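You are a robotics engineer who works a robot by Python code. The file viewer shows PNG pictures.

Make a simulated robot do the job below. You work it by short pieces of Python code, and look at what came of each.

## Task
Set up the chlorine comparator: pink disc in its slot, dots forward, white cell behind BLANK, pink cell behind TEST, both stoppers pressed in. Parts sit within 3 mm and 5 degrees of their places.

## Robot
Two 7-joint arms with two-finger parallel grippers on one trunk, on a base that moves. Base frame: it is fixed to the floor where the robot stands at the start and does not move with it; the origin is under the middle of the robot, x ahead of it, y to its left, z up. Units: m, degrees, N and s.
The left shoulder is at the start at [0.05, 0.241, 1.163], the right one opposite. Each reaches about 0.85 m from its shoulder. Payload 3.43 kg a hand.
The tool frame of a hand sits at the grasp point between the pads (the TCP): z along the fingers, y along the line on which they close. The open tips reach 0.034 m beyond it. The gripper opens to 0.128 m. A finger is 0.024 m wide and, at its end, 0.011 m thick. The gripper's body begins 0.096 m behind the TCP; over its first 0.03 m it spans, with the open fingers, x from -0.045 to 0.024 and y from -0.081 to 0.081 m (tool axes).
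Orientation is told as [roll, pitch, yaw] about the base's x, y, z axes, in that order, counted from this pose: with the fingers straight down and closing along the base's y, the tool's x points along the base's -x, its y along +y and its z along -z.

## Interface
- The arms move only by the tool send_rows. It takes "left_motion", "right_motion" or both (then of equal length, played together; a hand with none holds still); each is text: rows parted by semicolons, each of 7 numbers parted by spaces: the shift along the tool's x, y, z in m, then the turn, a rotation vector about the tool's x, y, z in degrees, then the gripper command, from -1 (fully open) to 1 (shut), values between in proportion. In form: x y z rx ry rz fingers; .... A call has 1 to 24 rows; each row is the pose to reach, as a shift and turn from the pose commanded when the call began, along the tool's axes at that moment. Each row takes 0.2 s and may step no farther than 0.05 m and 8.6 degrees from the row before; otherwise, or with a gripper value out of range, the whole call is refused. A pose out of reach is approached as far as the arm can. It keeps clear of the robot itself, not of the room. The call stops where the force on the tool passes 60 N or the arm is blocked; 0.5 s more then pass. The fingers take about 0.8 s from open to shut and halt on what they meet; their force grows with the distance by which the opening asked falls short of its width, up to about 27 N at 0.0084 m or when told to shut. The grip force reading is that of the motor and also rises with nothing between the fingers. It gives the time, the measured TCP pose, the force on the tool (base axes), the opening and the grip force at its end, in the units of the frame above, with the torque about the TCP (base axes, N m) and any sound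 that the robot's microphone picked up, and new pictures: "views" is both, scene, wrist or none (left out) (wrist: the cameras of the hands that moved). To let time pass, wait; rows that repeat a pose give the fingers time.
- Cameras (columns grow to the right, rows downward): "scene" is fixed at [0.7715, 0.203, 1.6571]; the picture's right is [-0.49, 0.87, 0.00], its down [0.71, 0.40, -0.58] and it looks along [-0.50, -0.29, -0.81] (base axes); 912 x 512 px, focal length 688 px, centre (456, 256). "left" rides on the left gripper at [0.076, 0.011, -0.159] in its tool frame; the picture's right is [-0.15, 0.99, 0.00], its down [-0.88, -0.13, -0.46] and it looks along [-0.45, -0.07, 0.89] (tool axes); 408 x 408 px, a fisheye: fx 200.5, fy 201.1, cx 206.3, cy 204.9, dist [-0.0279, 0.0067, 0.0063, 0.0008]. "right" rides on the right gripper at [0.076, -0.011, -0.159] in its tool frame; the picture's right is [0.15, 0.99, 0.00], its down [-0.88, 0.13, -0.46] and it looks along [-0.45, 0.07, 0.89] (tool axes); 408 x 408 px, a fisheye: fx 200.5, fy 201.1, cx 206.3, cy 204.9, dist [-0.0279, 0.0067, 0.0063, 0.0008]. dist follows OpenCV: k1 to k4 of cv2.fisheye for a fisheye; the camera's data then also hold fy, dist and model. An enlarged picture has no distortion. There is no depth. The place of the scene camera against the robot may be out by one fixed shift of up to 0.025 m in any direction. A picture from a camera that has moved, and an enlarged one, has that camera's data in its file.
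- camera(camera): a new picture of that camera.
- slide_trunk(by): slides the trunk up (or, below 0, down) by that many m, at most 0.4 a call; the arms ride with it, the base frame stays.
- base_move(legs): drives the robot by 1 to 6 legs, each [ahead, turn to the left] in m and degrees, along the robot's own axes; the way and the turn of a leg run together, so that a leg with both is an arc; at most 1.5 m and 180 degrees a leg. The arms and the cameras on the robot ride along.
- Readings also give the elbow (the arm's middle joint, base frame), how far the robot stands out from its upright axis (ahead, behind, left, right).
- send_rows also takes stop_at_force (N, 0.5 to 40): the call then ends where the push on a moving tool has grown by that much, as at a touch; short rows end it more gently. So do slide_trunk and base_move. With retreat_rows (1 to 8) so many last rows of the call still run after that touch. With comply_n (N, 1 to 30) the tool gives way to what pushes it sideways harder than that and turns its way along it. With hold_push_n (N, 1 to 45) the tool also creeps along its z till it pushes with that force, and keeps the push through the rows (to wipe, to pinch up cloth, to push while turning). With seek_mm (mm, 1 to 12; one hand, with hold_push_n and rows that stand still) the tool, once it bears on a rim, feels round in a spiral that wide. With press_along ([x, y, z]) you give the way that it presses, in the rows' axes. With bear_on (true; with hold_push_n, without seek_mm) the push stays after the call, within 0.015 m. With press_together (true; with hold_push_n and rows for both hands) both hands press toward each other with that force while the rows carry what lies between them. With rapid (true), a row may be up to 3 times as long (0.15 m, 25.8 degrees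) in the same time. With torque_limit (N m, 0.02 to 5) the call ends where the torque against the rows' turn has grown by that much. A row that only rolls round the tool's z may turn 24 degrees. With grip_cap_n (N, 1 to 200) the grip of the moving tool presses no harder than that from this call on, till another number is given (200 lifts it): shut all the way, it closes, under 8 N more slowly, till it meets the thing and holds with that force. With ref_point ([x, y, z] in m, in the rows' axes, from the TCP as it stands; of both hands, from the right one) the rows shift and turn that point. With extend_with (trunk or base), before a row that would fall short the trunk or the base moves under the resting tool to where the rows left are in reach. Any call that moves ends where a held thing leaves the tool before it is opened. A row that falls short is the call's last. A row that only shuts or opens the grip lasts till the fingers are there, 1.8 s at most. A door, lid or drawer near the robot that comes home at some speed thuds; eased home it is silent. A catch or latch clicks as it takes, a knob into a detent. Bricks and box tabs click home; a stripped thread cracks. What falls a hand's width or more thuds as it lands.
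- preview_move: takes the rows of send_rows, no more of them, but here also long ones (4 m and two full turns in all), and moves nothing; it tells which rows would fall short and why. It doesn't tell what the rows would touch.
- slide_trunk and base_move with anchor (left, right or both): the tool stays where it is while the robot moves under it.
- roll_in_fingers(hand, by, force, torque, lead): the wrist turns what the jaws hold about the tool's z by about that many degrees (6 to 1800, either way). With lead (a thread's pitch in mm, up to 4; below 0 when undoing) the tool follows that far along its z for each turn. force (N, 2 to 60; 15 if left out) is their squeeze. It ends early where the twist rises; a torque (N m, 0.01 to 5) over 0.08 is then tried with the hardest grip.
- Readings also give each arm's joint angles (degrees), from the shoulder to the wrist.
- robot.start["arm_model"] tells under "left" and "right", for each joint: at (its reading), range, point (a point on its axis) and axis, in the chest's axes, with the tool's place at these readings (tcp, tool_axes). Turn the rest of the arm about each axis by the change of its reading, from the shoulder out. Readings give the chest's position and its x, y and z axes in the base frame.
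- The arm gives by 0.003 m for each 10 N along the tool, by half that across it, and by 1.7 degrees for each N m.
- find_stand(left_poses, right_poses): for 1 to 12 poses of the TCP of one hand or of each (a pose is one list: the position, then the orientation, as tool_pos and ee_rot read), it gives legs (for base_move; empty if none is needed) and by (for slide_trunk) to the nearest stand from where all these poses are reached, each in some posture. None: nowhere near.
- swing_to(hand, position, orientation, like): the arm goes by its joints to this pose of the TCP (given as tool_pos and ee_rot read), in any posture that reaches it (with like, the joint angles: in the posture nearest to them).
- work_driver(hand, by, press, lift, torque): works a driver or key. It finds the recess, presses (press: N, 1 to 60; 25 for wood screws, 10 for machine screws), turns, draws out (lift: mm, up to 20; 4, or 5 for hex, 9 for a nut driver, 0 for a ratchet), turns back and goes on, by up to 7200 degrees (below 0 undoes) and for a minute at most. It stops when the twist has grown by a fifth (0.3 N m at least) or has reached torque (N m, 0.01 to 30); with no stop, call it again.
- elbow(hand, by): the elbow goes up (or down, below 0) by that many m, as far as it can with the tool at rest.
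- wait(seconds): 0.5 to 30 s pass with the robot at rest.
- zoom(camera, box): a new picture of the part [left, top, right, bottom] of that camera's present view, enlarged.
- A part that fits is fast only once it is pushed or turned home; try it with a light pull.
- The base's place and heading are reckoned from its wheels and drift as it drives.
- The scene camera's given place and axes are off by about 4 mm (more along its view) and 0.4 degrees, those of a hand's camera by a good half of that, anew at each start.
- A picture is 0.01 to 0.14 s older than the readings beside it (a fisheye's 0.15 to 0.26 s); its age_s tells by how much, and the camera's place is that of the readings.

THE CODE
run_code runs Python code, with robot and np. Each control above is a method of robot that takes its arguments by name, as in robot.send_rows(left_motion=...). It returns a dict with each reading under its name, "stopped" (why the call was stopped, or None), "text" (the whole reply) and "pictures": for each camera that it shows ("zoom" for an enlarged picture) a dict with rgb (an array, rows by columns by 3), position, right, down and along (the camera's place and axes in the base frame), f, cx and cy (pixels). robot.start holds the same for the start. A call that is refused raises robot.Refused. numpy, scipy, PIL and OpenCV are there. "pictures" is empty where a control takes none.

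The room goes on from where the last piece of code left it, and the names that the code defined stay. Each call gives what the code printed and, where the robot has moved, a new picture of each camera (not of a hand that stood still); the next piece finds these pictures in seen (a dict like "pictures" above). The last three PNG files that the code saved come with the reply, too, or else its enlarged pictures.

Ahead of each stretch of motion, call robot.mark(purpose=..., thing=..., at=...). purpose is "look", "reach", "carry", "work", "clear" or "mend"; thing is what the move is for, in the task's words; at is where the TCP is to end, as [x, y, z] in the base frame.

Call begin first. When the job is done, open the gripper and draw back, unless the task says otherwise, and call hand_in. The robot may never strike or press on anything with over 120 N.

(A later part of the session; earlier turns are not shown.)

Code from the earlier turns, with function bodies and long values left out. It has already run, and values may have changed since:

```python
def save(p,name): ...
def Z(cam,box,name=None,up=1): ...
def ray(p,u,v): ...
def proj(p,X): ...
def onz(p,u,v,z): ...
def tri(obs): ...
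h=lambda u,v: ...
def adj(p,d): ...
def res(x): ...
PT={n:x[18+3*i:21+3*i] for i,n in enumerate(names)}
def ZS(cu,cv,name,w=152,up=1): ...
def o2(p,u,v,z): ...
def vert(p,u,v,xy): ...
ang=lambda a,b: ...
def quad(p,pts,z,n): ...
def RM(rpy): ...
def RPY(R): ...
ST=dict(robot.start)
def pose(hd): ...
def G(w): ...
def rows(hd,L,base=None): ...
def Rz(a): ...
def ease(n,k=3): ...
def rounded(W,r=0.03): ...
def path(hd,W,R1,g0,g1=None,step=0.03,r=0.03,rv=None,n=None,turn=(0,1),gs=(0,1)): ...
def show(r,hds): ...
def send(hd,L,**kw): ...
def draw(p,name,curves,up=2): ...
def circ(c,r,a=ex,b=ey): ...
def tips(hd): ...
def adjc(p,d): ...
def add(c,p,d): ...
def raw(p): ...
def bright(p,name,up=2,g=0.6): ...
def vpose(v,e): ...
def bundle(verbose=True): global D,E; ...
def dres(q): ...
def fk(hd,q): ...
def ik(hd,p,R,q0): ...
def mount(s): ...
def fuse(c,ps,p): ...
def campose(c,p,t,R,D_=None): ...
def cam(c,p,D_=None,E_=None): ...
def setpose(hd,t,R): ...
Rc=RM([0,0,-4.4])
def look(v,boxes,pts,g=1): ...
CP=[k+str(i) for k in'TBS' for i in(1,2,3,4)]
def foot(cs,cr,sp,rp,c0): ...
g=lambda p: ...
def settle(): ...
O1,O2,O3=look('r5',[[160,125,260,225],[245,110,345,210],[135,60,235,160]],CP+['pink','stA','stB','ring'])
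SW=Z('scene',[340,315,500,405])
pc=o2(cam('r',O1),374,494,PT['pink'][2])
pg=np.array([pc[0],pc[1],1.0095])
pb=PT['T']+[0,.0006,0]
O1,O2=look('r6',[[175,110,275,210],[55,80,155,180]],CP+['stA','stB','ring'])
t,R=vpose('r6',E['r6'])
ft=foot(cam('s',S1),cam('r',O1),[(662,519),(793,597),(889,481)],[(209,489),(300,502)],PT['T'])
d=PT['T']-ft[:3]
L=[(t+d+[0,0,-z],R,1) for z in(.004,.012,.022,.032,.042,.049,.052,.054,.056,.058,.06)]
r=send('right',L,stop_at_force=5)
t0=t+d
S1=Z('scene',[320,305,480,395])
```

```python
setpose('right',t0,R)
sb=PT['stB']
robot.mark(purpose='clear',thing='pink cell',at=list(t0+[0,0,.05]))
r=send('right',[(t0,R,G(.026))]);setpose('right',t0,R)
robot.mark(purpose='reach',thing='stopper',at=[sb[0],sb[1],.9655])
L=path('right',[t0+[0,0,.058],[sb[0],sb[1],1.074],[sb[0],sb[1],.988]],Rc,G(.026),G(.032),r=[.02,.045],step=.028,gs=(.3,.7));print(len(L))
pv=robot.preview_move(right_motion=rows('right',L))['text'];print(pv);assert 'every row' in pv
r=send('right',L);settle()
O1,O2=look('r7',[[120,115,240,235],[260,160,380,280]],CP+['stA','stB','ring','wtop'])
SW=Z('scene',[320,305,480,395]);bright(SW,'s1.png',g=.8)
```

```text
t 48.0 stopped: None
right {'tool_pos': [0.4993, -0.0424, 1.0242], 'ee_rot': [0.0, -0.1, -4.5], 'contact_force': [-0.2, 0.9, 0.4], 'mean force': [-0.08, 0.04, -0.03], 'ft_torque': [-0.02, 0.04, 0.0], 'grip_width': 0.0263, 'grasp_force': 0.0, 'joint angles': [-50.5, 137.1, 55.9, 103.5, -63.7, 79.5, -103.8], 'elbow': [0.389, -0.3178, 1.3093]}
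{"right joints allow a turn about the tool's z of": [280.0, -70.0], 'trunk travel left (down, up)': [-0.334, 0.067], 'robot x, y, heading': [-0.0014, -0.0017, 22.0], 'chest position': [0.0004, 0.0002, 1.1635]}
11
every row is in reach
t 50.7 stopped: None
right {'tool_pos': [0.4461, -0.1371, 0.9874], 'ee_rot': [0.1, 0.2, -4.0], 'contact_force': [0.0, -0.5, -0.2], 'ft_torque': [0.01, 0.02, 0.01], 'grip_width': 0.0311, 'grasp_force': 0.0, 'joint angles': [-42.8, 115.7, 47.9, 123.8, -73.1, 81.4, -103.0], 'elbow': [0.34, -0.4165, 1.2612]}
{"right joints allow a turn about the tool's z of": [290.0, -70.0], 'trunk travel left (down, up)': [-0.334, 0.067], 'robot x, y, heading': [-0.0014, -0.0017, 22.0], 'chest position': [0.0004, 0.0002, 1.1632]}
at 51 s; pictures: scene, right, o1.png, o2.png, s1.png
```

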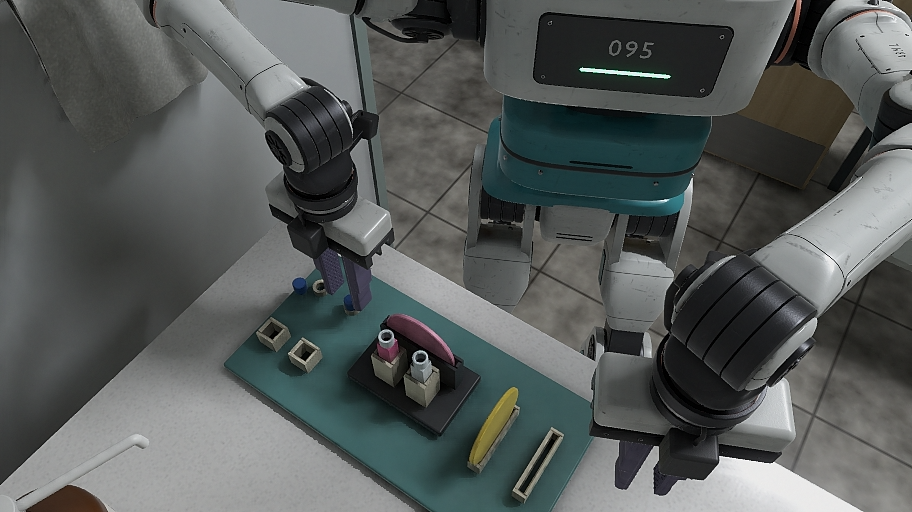

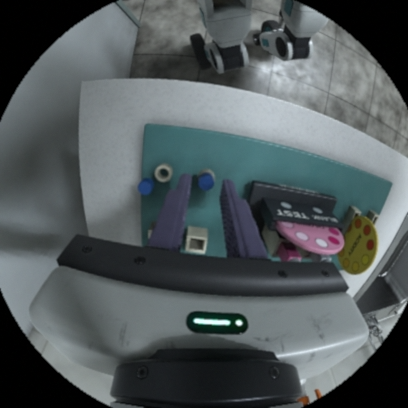

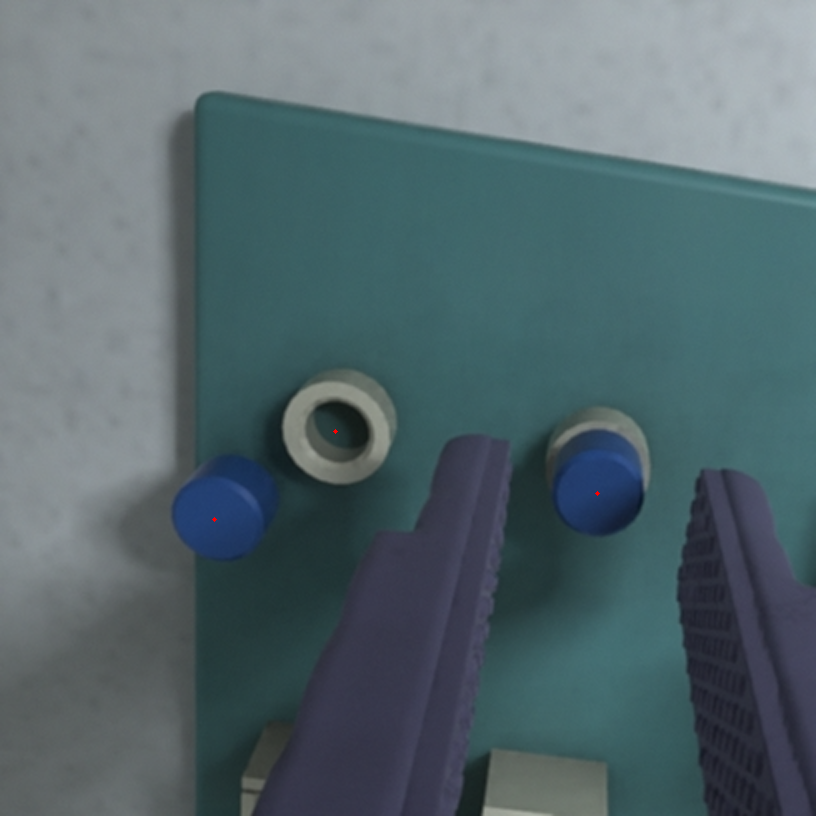

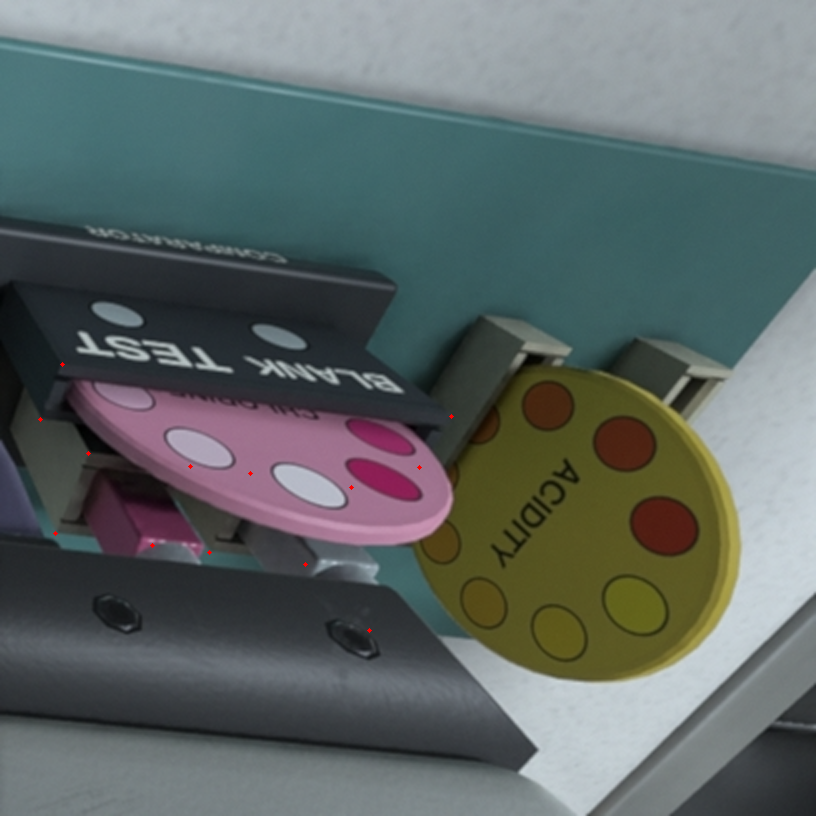

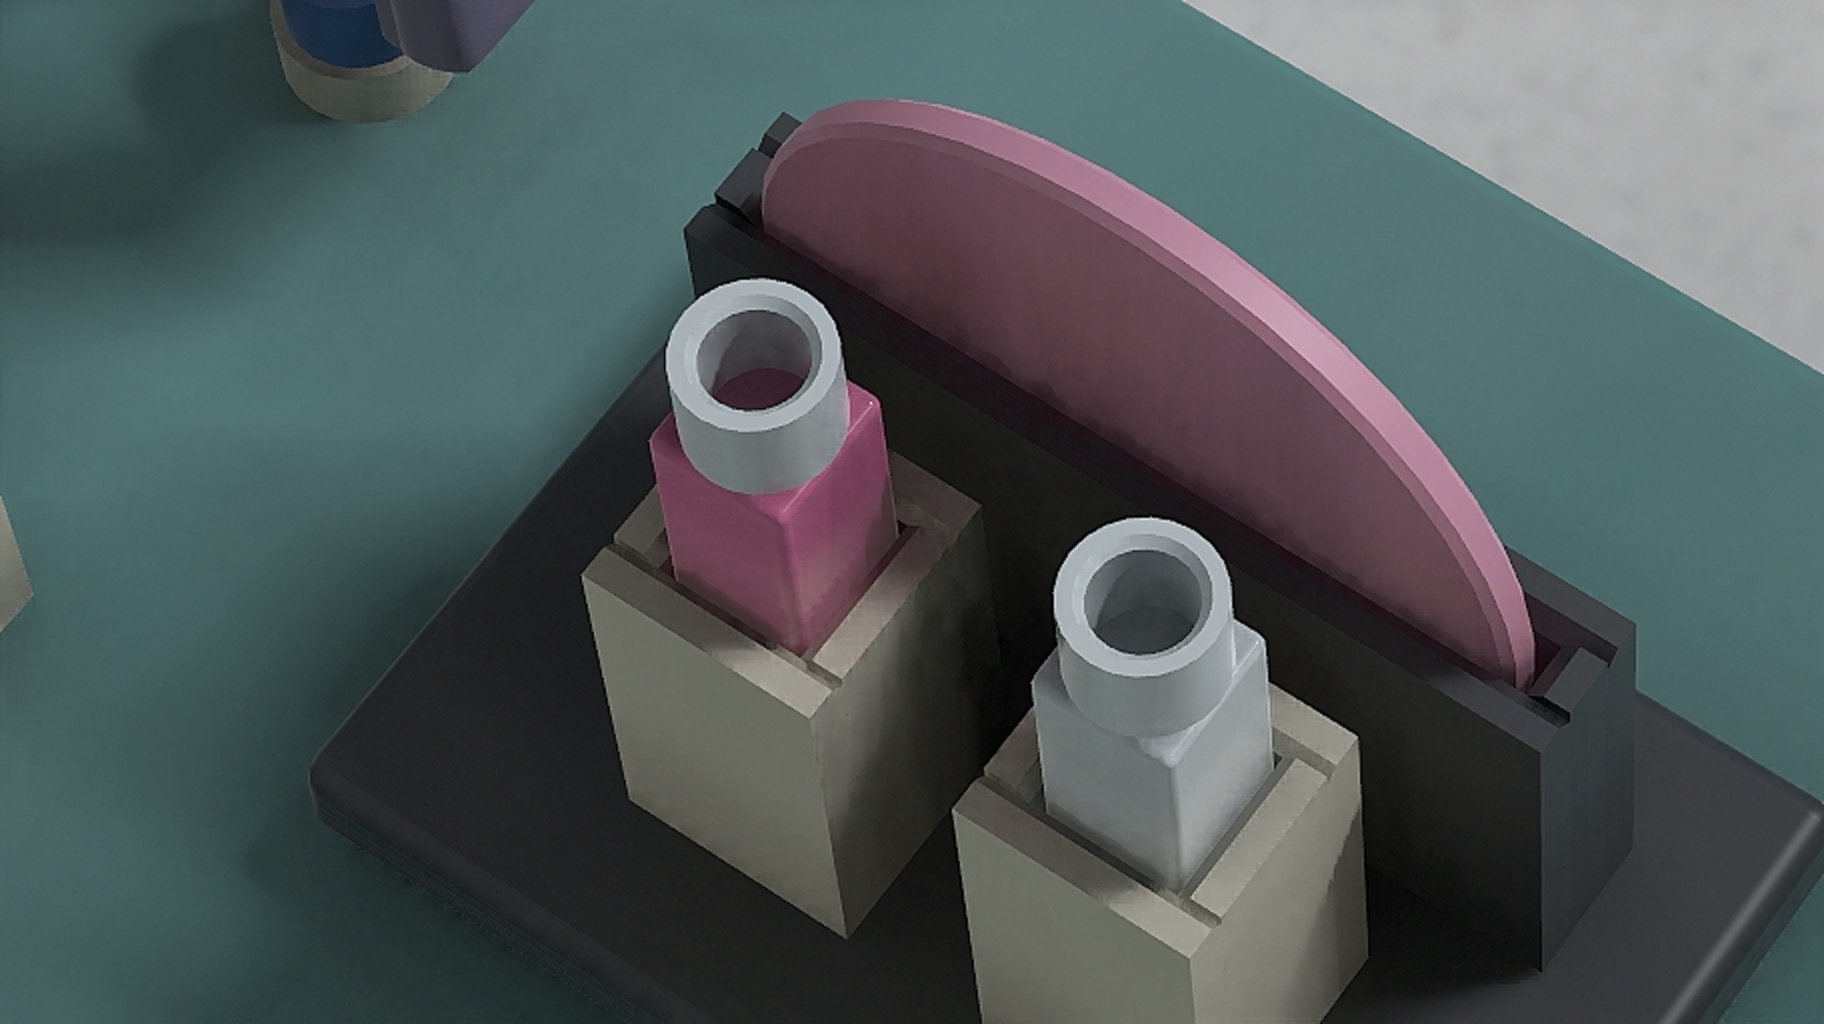

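```python
add('r',O1,{'stA':(217,518),'ring':(336,432),'stB':(598,493)})
add('r',O2,{'S1':(63,364),'S2':(453,416),'S4':(41,419),'T4':(56,533)})
bundle(False)
PT['ptop']=o2(cam('s',SW),754,355,PT['wtop'][2]);print(PT['ptop'],PT['wtop'])
t,R=vpose('r7',E['r7']);setpose('right',t,R)
sb=PT['stB'];pg=np.array([sb[0],sb[1],.966])
L=path('right',[pg],Rc,G(.031),G(.026),step=.01)+[(pg,Rc,1.)]
r=send('right',L)
O1,=look('r8',[[135,130,245,240]],['stA','stB','ring'])
S1=Z('scene',[280,255,432,340]);bright(S1,'s1.png',g=.8)
```

```text
cost 68.23051495896294 max 3.6618596749313626
r7 [ 0.4458 -0.1367  0.9872] [ 0.14  0.12 -4.07]
ring [ 0.4414 -0.1864  0.9295]
stA [ 0.4557 -0.2065  0.9417]
stB [ 0.4451 -0.1366  0.9423]
pink [ 0.5299 -0.1434  1.0046]
white [ 0.5259 -0.1931  1.0044]
T [ 0.4996 -0.0426  0.9829] -4.31 [0.9828 0.9831 0.983  0.9828]
B [0.5029 0.0012 0.9832] -3.89 [0.9829 0.9835 0.9834 0.9828]
S [ 0.4714 -0.0185  0.9828] -4.29 [0.9831 0.9827 0.9829 0.9827]
[ 0.4997 -0.0424  1.0192] [0.5031 0.0016 1.0192]
t 52.9 stopped: None
right {'tool_pos': [0.4455, -0.1374, 0.9672], 'ee_rot': [-0.3, -0.2, -4.5], 'contact_force': [0.7, 0.5, 0.1], 'ft_torque': [-0.02, -0.01, 0.0], 'grip_width': 0.0159, 'grasp_force': 27.0, 'joint angles': [-46.5, 115.6, 48.0, 124.8, -76.6, 79.4, -101.0], 'elbow': [0.349, -0.4152, 1.2526]}
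{"right joints allow a turn about the tool's z of": [290.0, -70.0], 'trunk travel left (down, up)': [-0.334, 0.067], 'robot x, y, heading': [-0.0014, -0.0017, 22.0], 'chest position': [0.0004, 0.0002, 1.1636]}
at 53 s; pictures: scene, right, o1.png, s1.png
```

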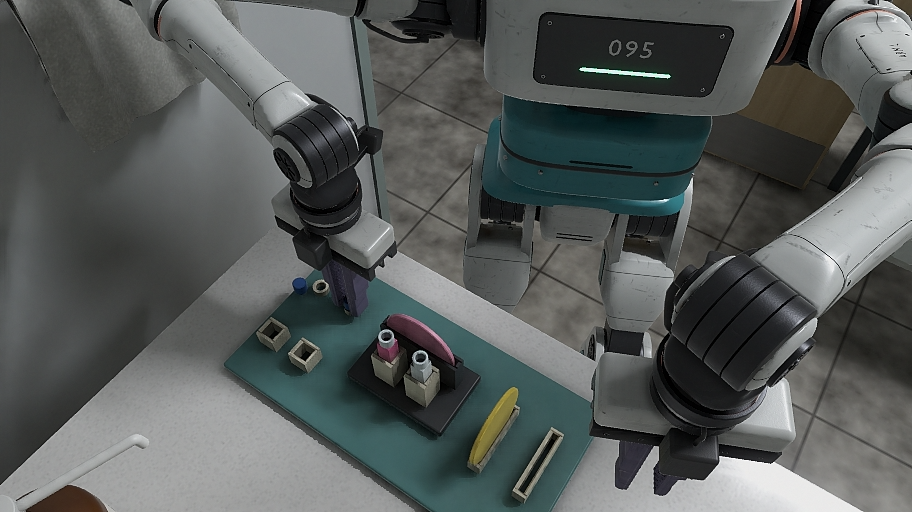

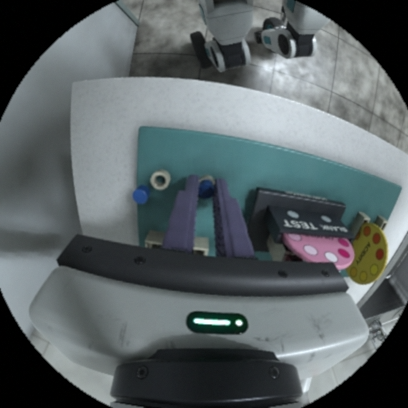

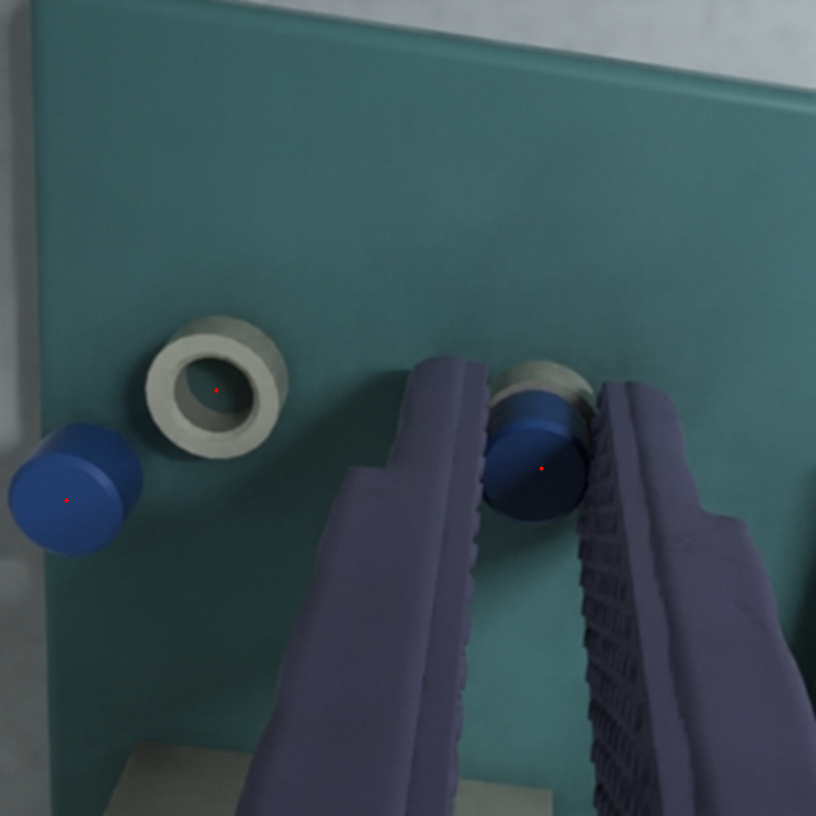

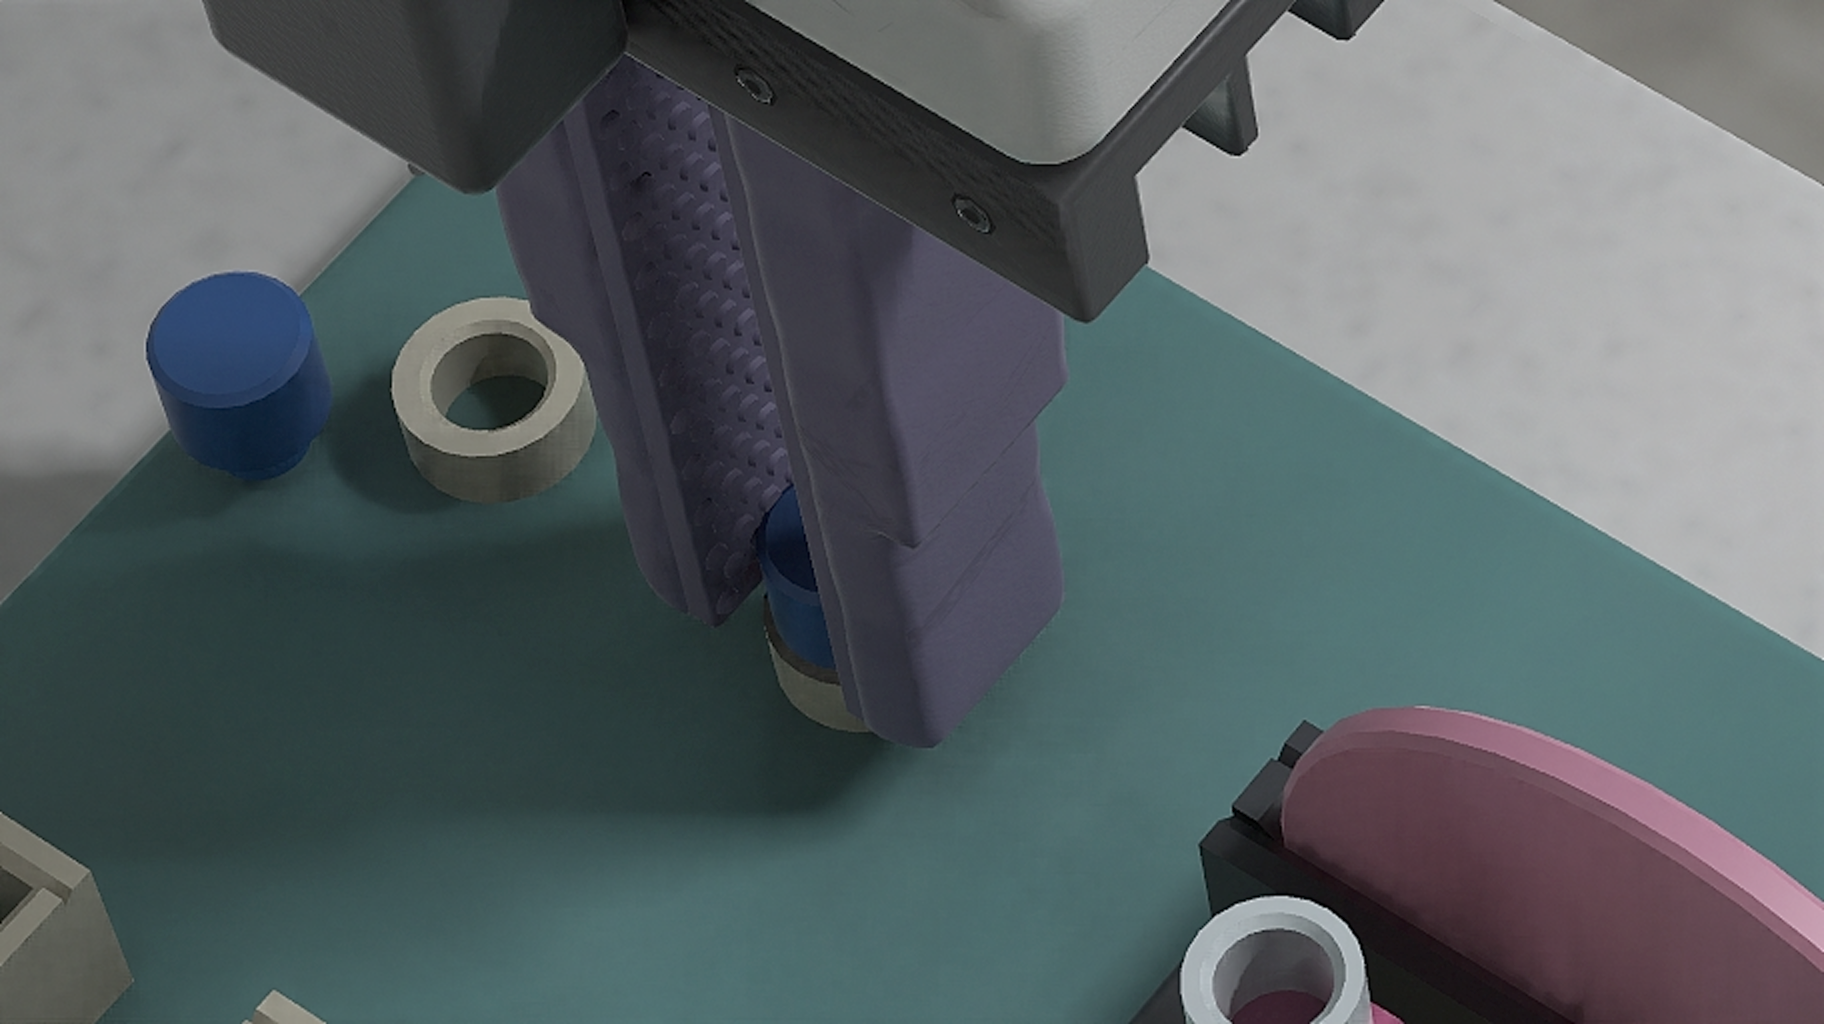

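```python
OG=O1
setpose('right',pg,Rc)
cg=campose('r',OG,pg,Rc);stT=Rc.T@(o2(cg,536,471,PT['stB'][2])-pg);print(stT)
pb=PT['wtop']-Rc@stT;pb[2]=1.073
robot.mark(purpose='carry',thing='stopper',at=[pb[0],pb[1],1.056])
L=path('right',[[pg[0],pg[1],1.097],[pb[0]-.003,pb[1]-.008,1.095],pb],Rc,1,r=[.05,.025],step=.028);print(len(L))
pv=robot.preview_move(right_motion=rows('right',L))['text'];print(pv);assert 'every row' in pv
r=send('right',L);settle()
O1,O2=look('r9',[[150,115,250,215],[45,90,145,190]],CP+['stA','ring','wtop','ptop'])
S1=Z('scene',[340,305,492,390]);bright(S1,'s1.png',g=.7)
LL=Z('left',[5,105,75,175])
```

```text
[ 0.0002 -0.0002  0.0237]
13
every row is in reach
t 55.9 stopped: None
right {'tool_pos': [0.5022, 0.0035, 1.0737], 'ee_rot': [-0.3, -0.2, -4.6], 'contact_force': [0.6, 0.7, -0.1], 'ft_torque': [0.01, 0.02, -0.01], 'grip_width': 0.0159, 'grasp_force': 26.9, 'joint angles': [-49.2, 145.9, 59.8, 94.0, -57.7, 84.4, -104.2], 'elbow': [0.3918, -0.2747, 1.3284]}
{"right joints allow a turn about the tool's z of": [270.0, -70.0], 'trunk travel left (down, up)': [-0.334, 0.067], 'robot x, y, heading': [-0.0014, -0.0017, 22.0], 'chest position': [0.0006, 0.0002, 1.1634]}
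at 56 s; pictures: scene, right, o1.png, o2.png, s1.png
```

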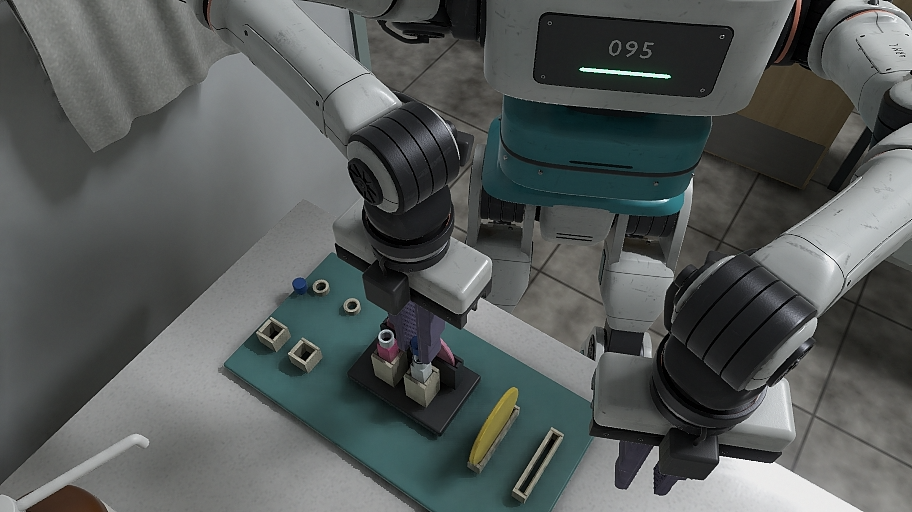

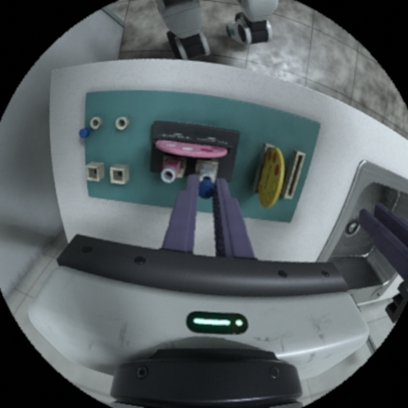

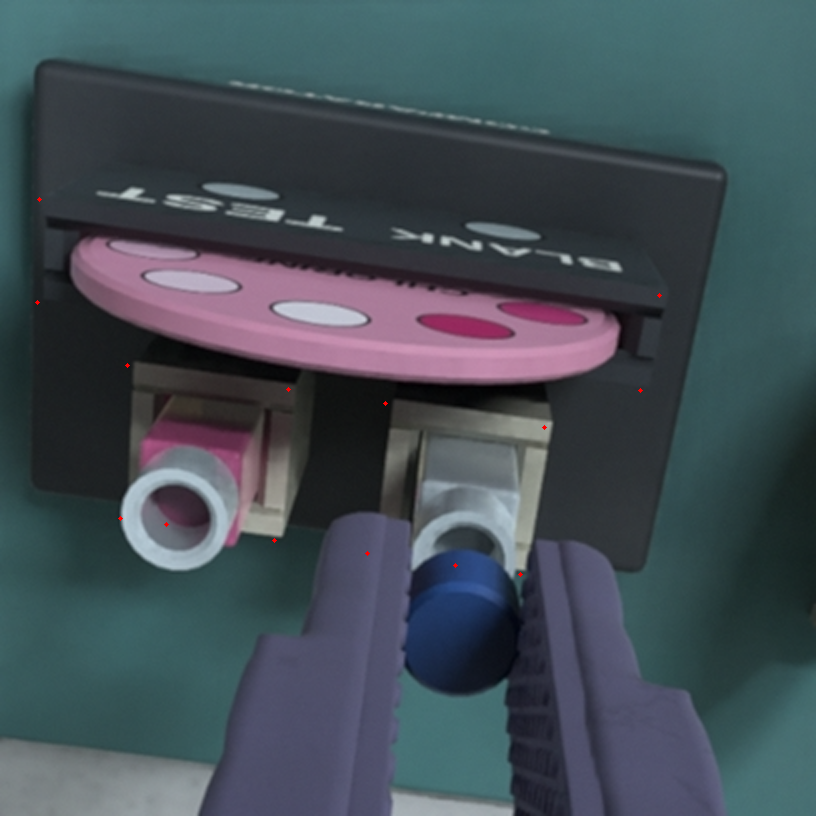

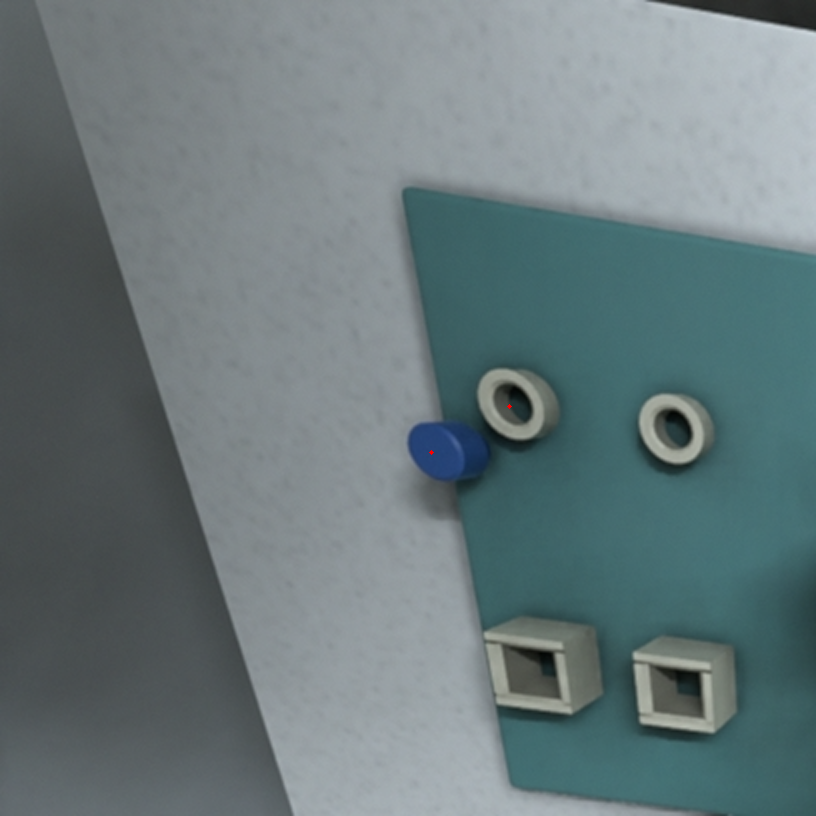

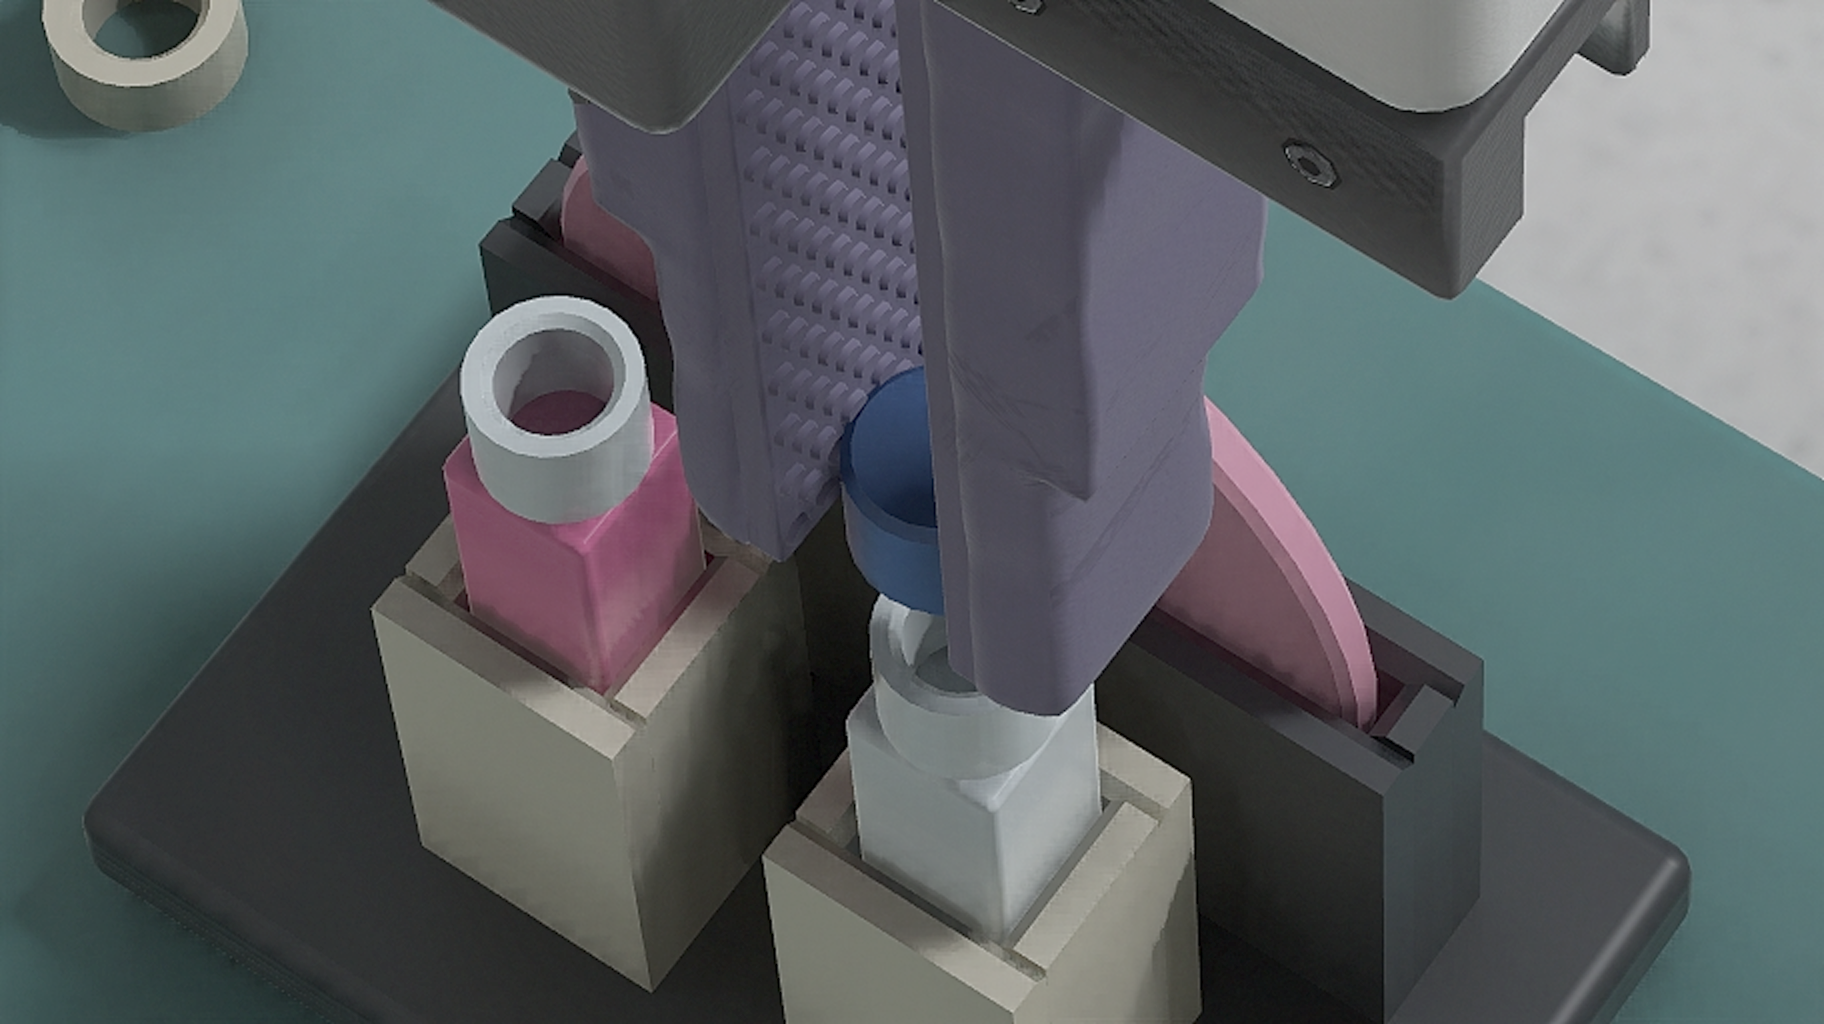

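```python
add('r',O1,{'T1':(134,362),'T2':(296,384),'T3':(284,536),'B1':(393,398),'B2':(552,421),'S1':(47,197),'S2':(665,290),'S3':(648,385),'S4':(43,298),'ptop':(175,519)})
add('r',O2,{'stA':(435,452),'ring':(511,404)})
add('s',SW,{'ptop':(754,355)})
bundle(False);print(PT['wtop'],PT['ptop'])
t,R=vpose('r9',E['r9']);cr=cam('r',O1);cs=cam('s',S1)
print('pred',t+R@stT)
c,e=tri([(cr,462/2,638/2),(cs,941/2,446/2)]);print(c,e)
def stopper(c): return [circ(c,.0075),circ(c-[0,0,.001],.0085),circ(c-[0,0,.012],.0085),circ(c-[0,0,.022],.005)]
draw(cr,'o1.png',stopper(c)+[circ(PT['wtop'],.0079)]);draw(cs,'s1.png',stopper(c)+[circ(PT['wtop'],.0079)]);bright(LL,'l1.png',g=.8)
```

```text
cost 72.33881549020589 max 3.6394008377343154
r9 [0.5027 0.0018 1.0742] [-0.28 -0.19 -4.67]
ring [ 0.4414 -0.1864  0.9295]
stA [ 0.4557 -0.2065  0.9416]
stB [ 0.4451 -0.1365  0.9422]
pink [ 0.5299 -0.1433  1.0045]
white [ 0.526  -0.1931  1.0043]
T [ 0.4996 -0.0426  0.9828] -4.27 [0.9827 0.983  0.9829 0.9827]
B [0.5029 0.0013 0.9831] -3.87 [0.9828 0.9834 0.9833 0.9827]
S [ 0.4713 -0.0184  0.9828] -4.28 [0.983  0.9826 0.9828 0.9826]
[0.5031 0.0017 1.0191] [ 0.4996 -0.0424  1.019 ]
pred [0.5025 0.0015 1.0505]
[0.5027 0.0011 1.0503] [np.float64(0.4), np.float64(0.4)]
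at 56 s; pictures: o1.png, s1.png, l1.png
```

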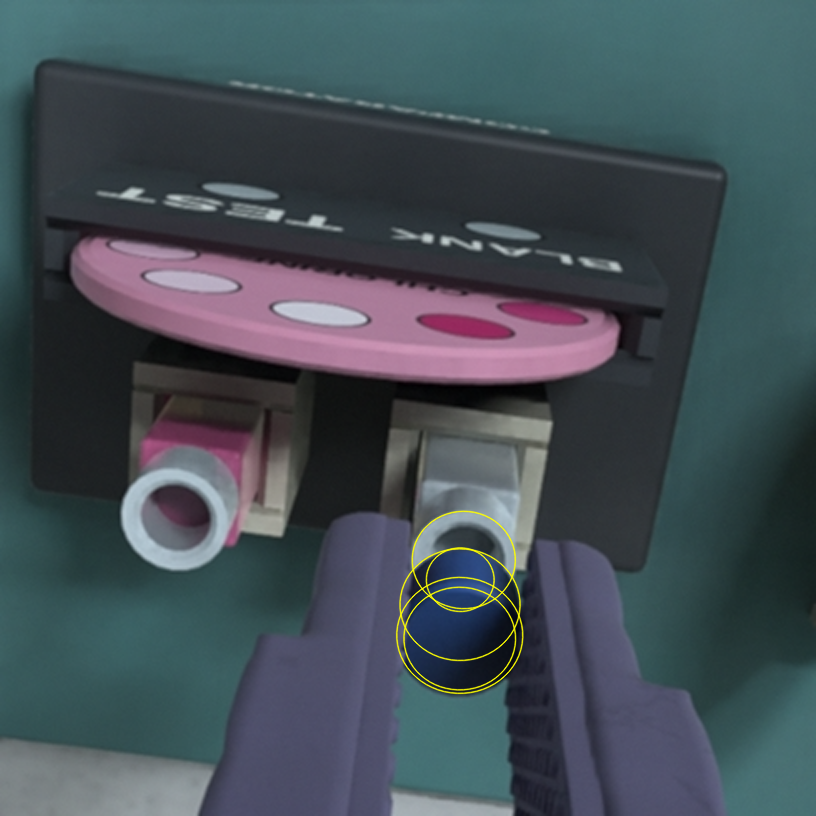

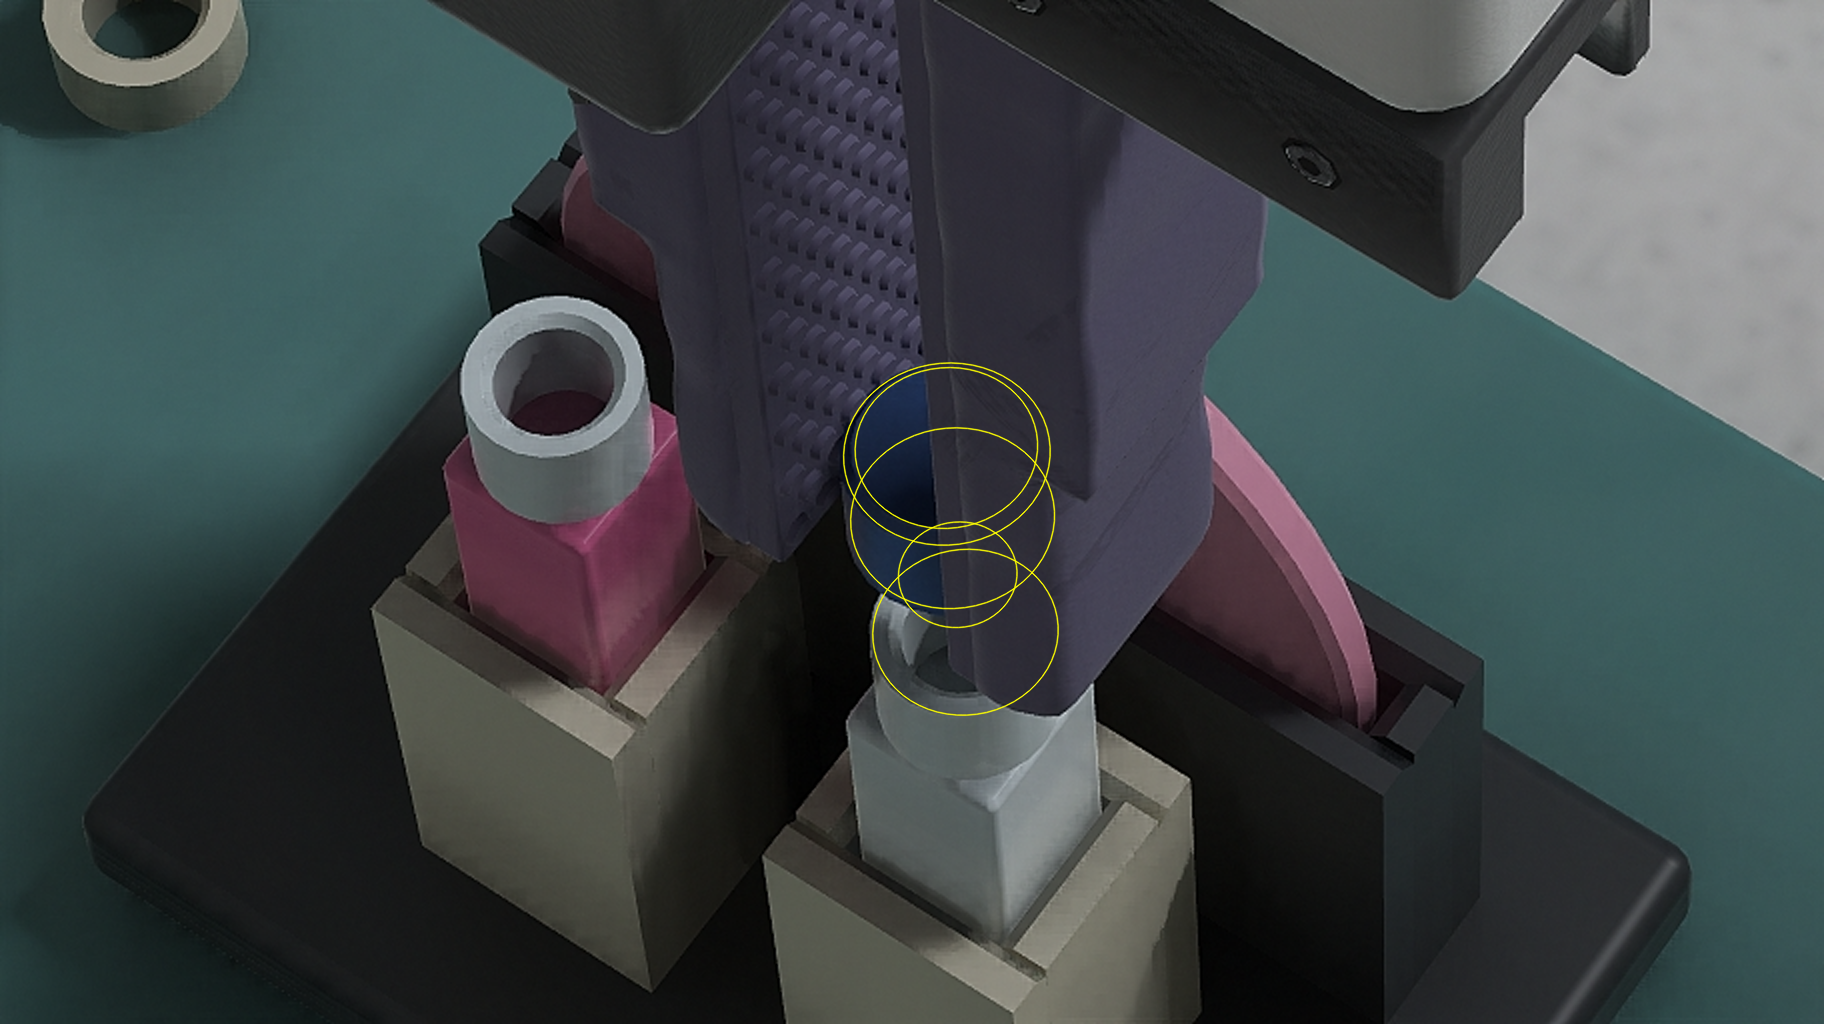

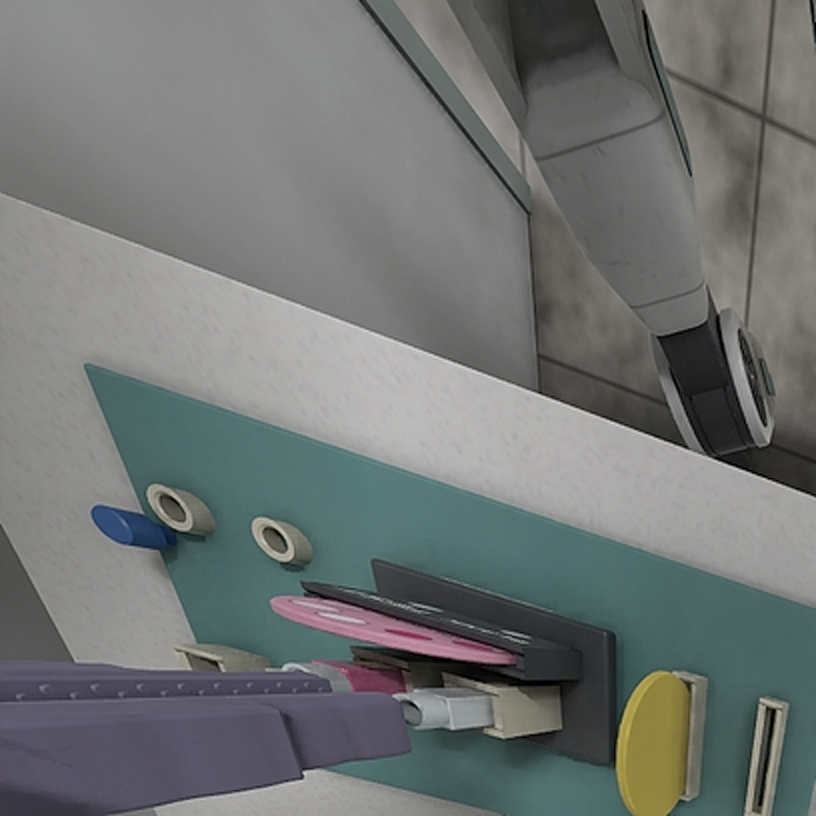

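```python
setpose('right',t,R);d=np.array([.0003,.0005,0])
robot.mark(purpose='work',thing='stopper',at=list(t+d-[0,0,.018]))
L=[(t+d+[0,0,-z],R,1) for z in(.004,.008,.011,.014,.016,.018,.020,.022,.024,.026,.028)]
r=send('right',L,stop_at_force=20);print(r['text'][-500:])
O1,=look('r10',[[150,115,250,215]],CP+['wtop','ptop'])
S1=Z('scene',[340,305,492,390]);bright(S1,'s1.png',g=.7)
LL=Z('left',[20,115,75,150]);bright(LL,'l1.png',g=.8)
```

```text
t 58.8 stopped: None
right {'tool_pos': [0.5034, 0.0041, 1.0548], 'ee_rot': [-0.1, -0.4, -4.6], 'contact_force': [-1.0, -2.5, 18.4], 'ft_torque': [-0.14, 0.02, -0.05], 'grip_width': 0.0159, 'grasp_force': 27.2, 'joint angles': [-50.6, 145.9, 58.6, 95.3, -59.1, 81.7, -103.6], 'elbow': [0.3928, -0.2731, 1.3254]}
{"right joints allow a turn about the tool's z of": [270.0, -70.0], 'trunk travel left (down, up)': [-0.334, 0.067], 'robot x, y, heading': [-0.0014, -0.0017, 22.0], 'chest position': [-0.0019, -0.0007, 1.1628], 'heard': 'snap'}
]
right_grip_width: 0.0159
right_grasp_force: 27.2
right_joint angles: [-50.6, 145.9, 58.6, 95.3, -59.1, 81.7, -103.6]
right_elbow: [0.3928, -0.2731, 1.3254]
right joints allow a turn about the tool's z of: [270.0, -70.0]
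trunk travel left (down, up): [-0.334, 0.067]
robot x, y, heading: [-0.0014, -0.0017, 22.0]
stands out: [0.617, 0.28, 0.292, 0.474]
chest position: [-0.0019, -0.0007, 1.1628]
chest axes: [[0.9272, 0.3747, 0.0016], [-0.3747, 0.9272, -0.0003], [-0.0016, -0.0003, 1.0]]
heard: snap
at 59 s; pictures: scene, right, o1.png, s1.png, l1.png
```

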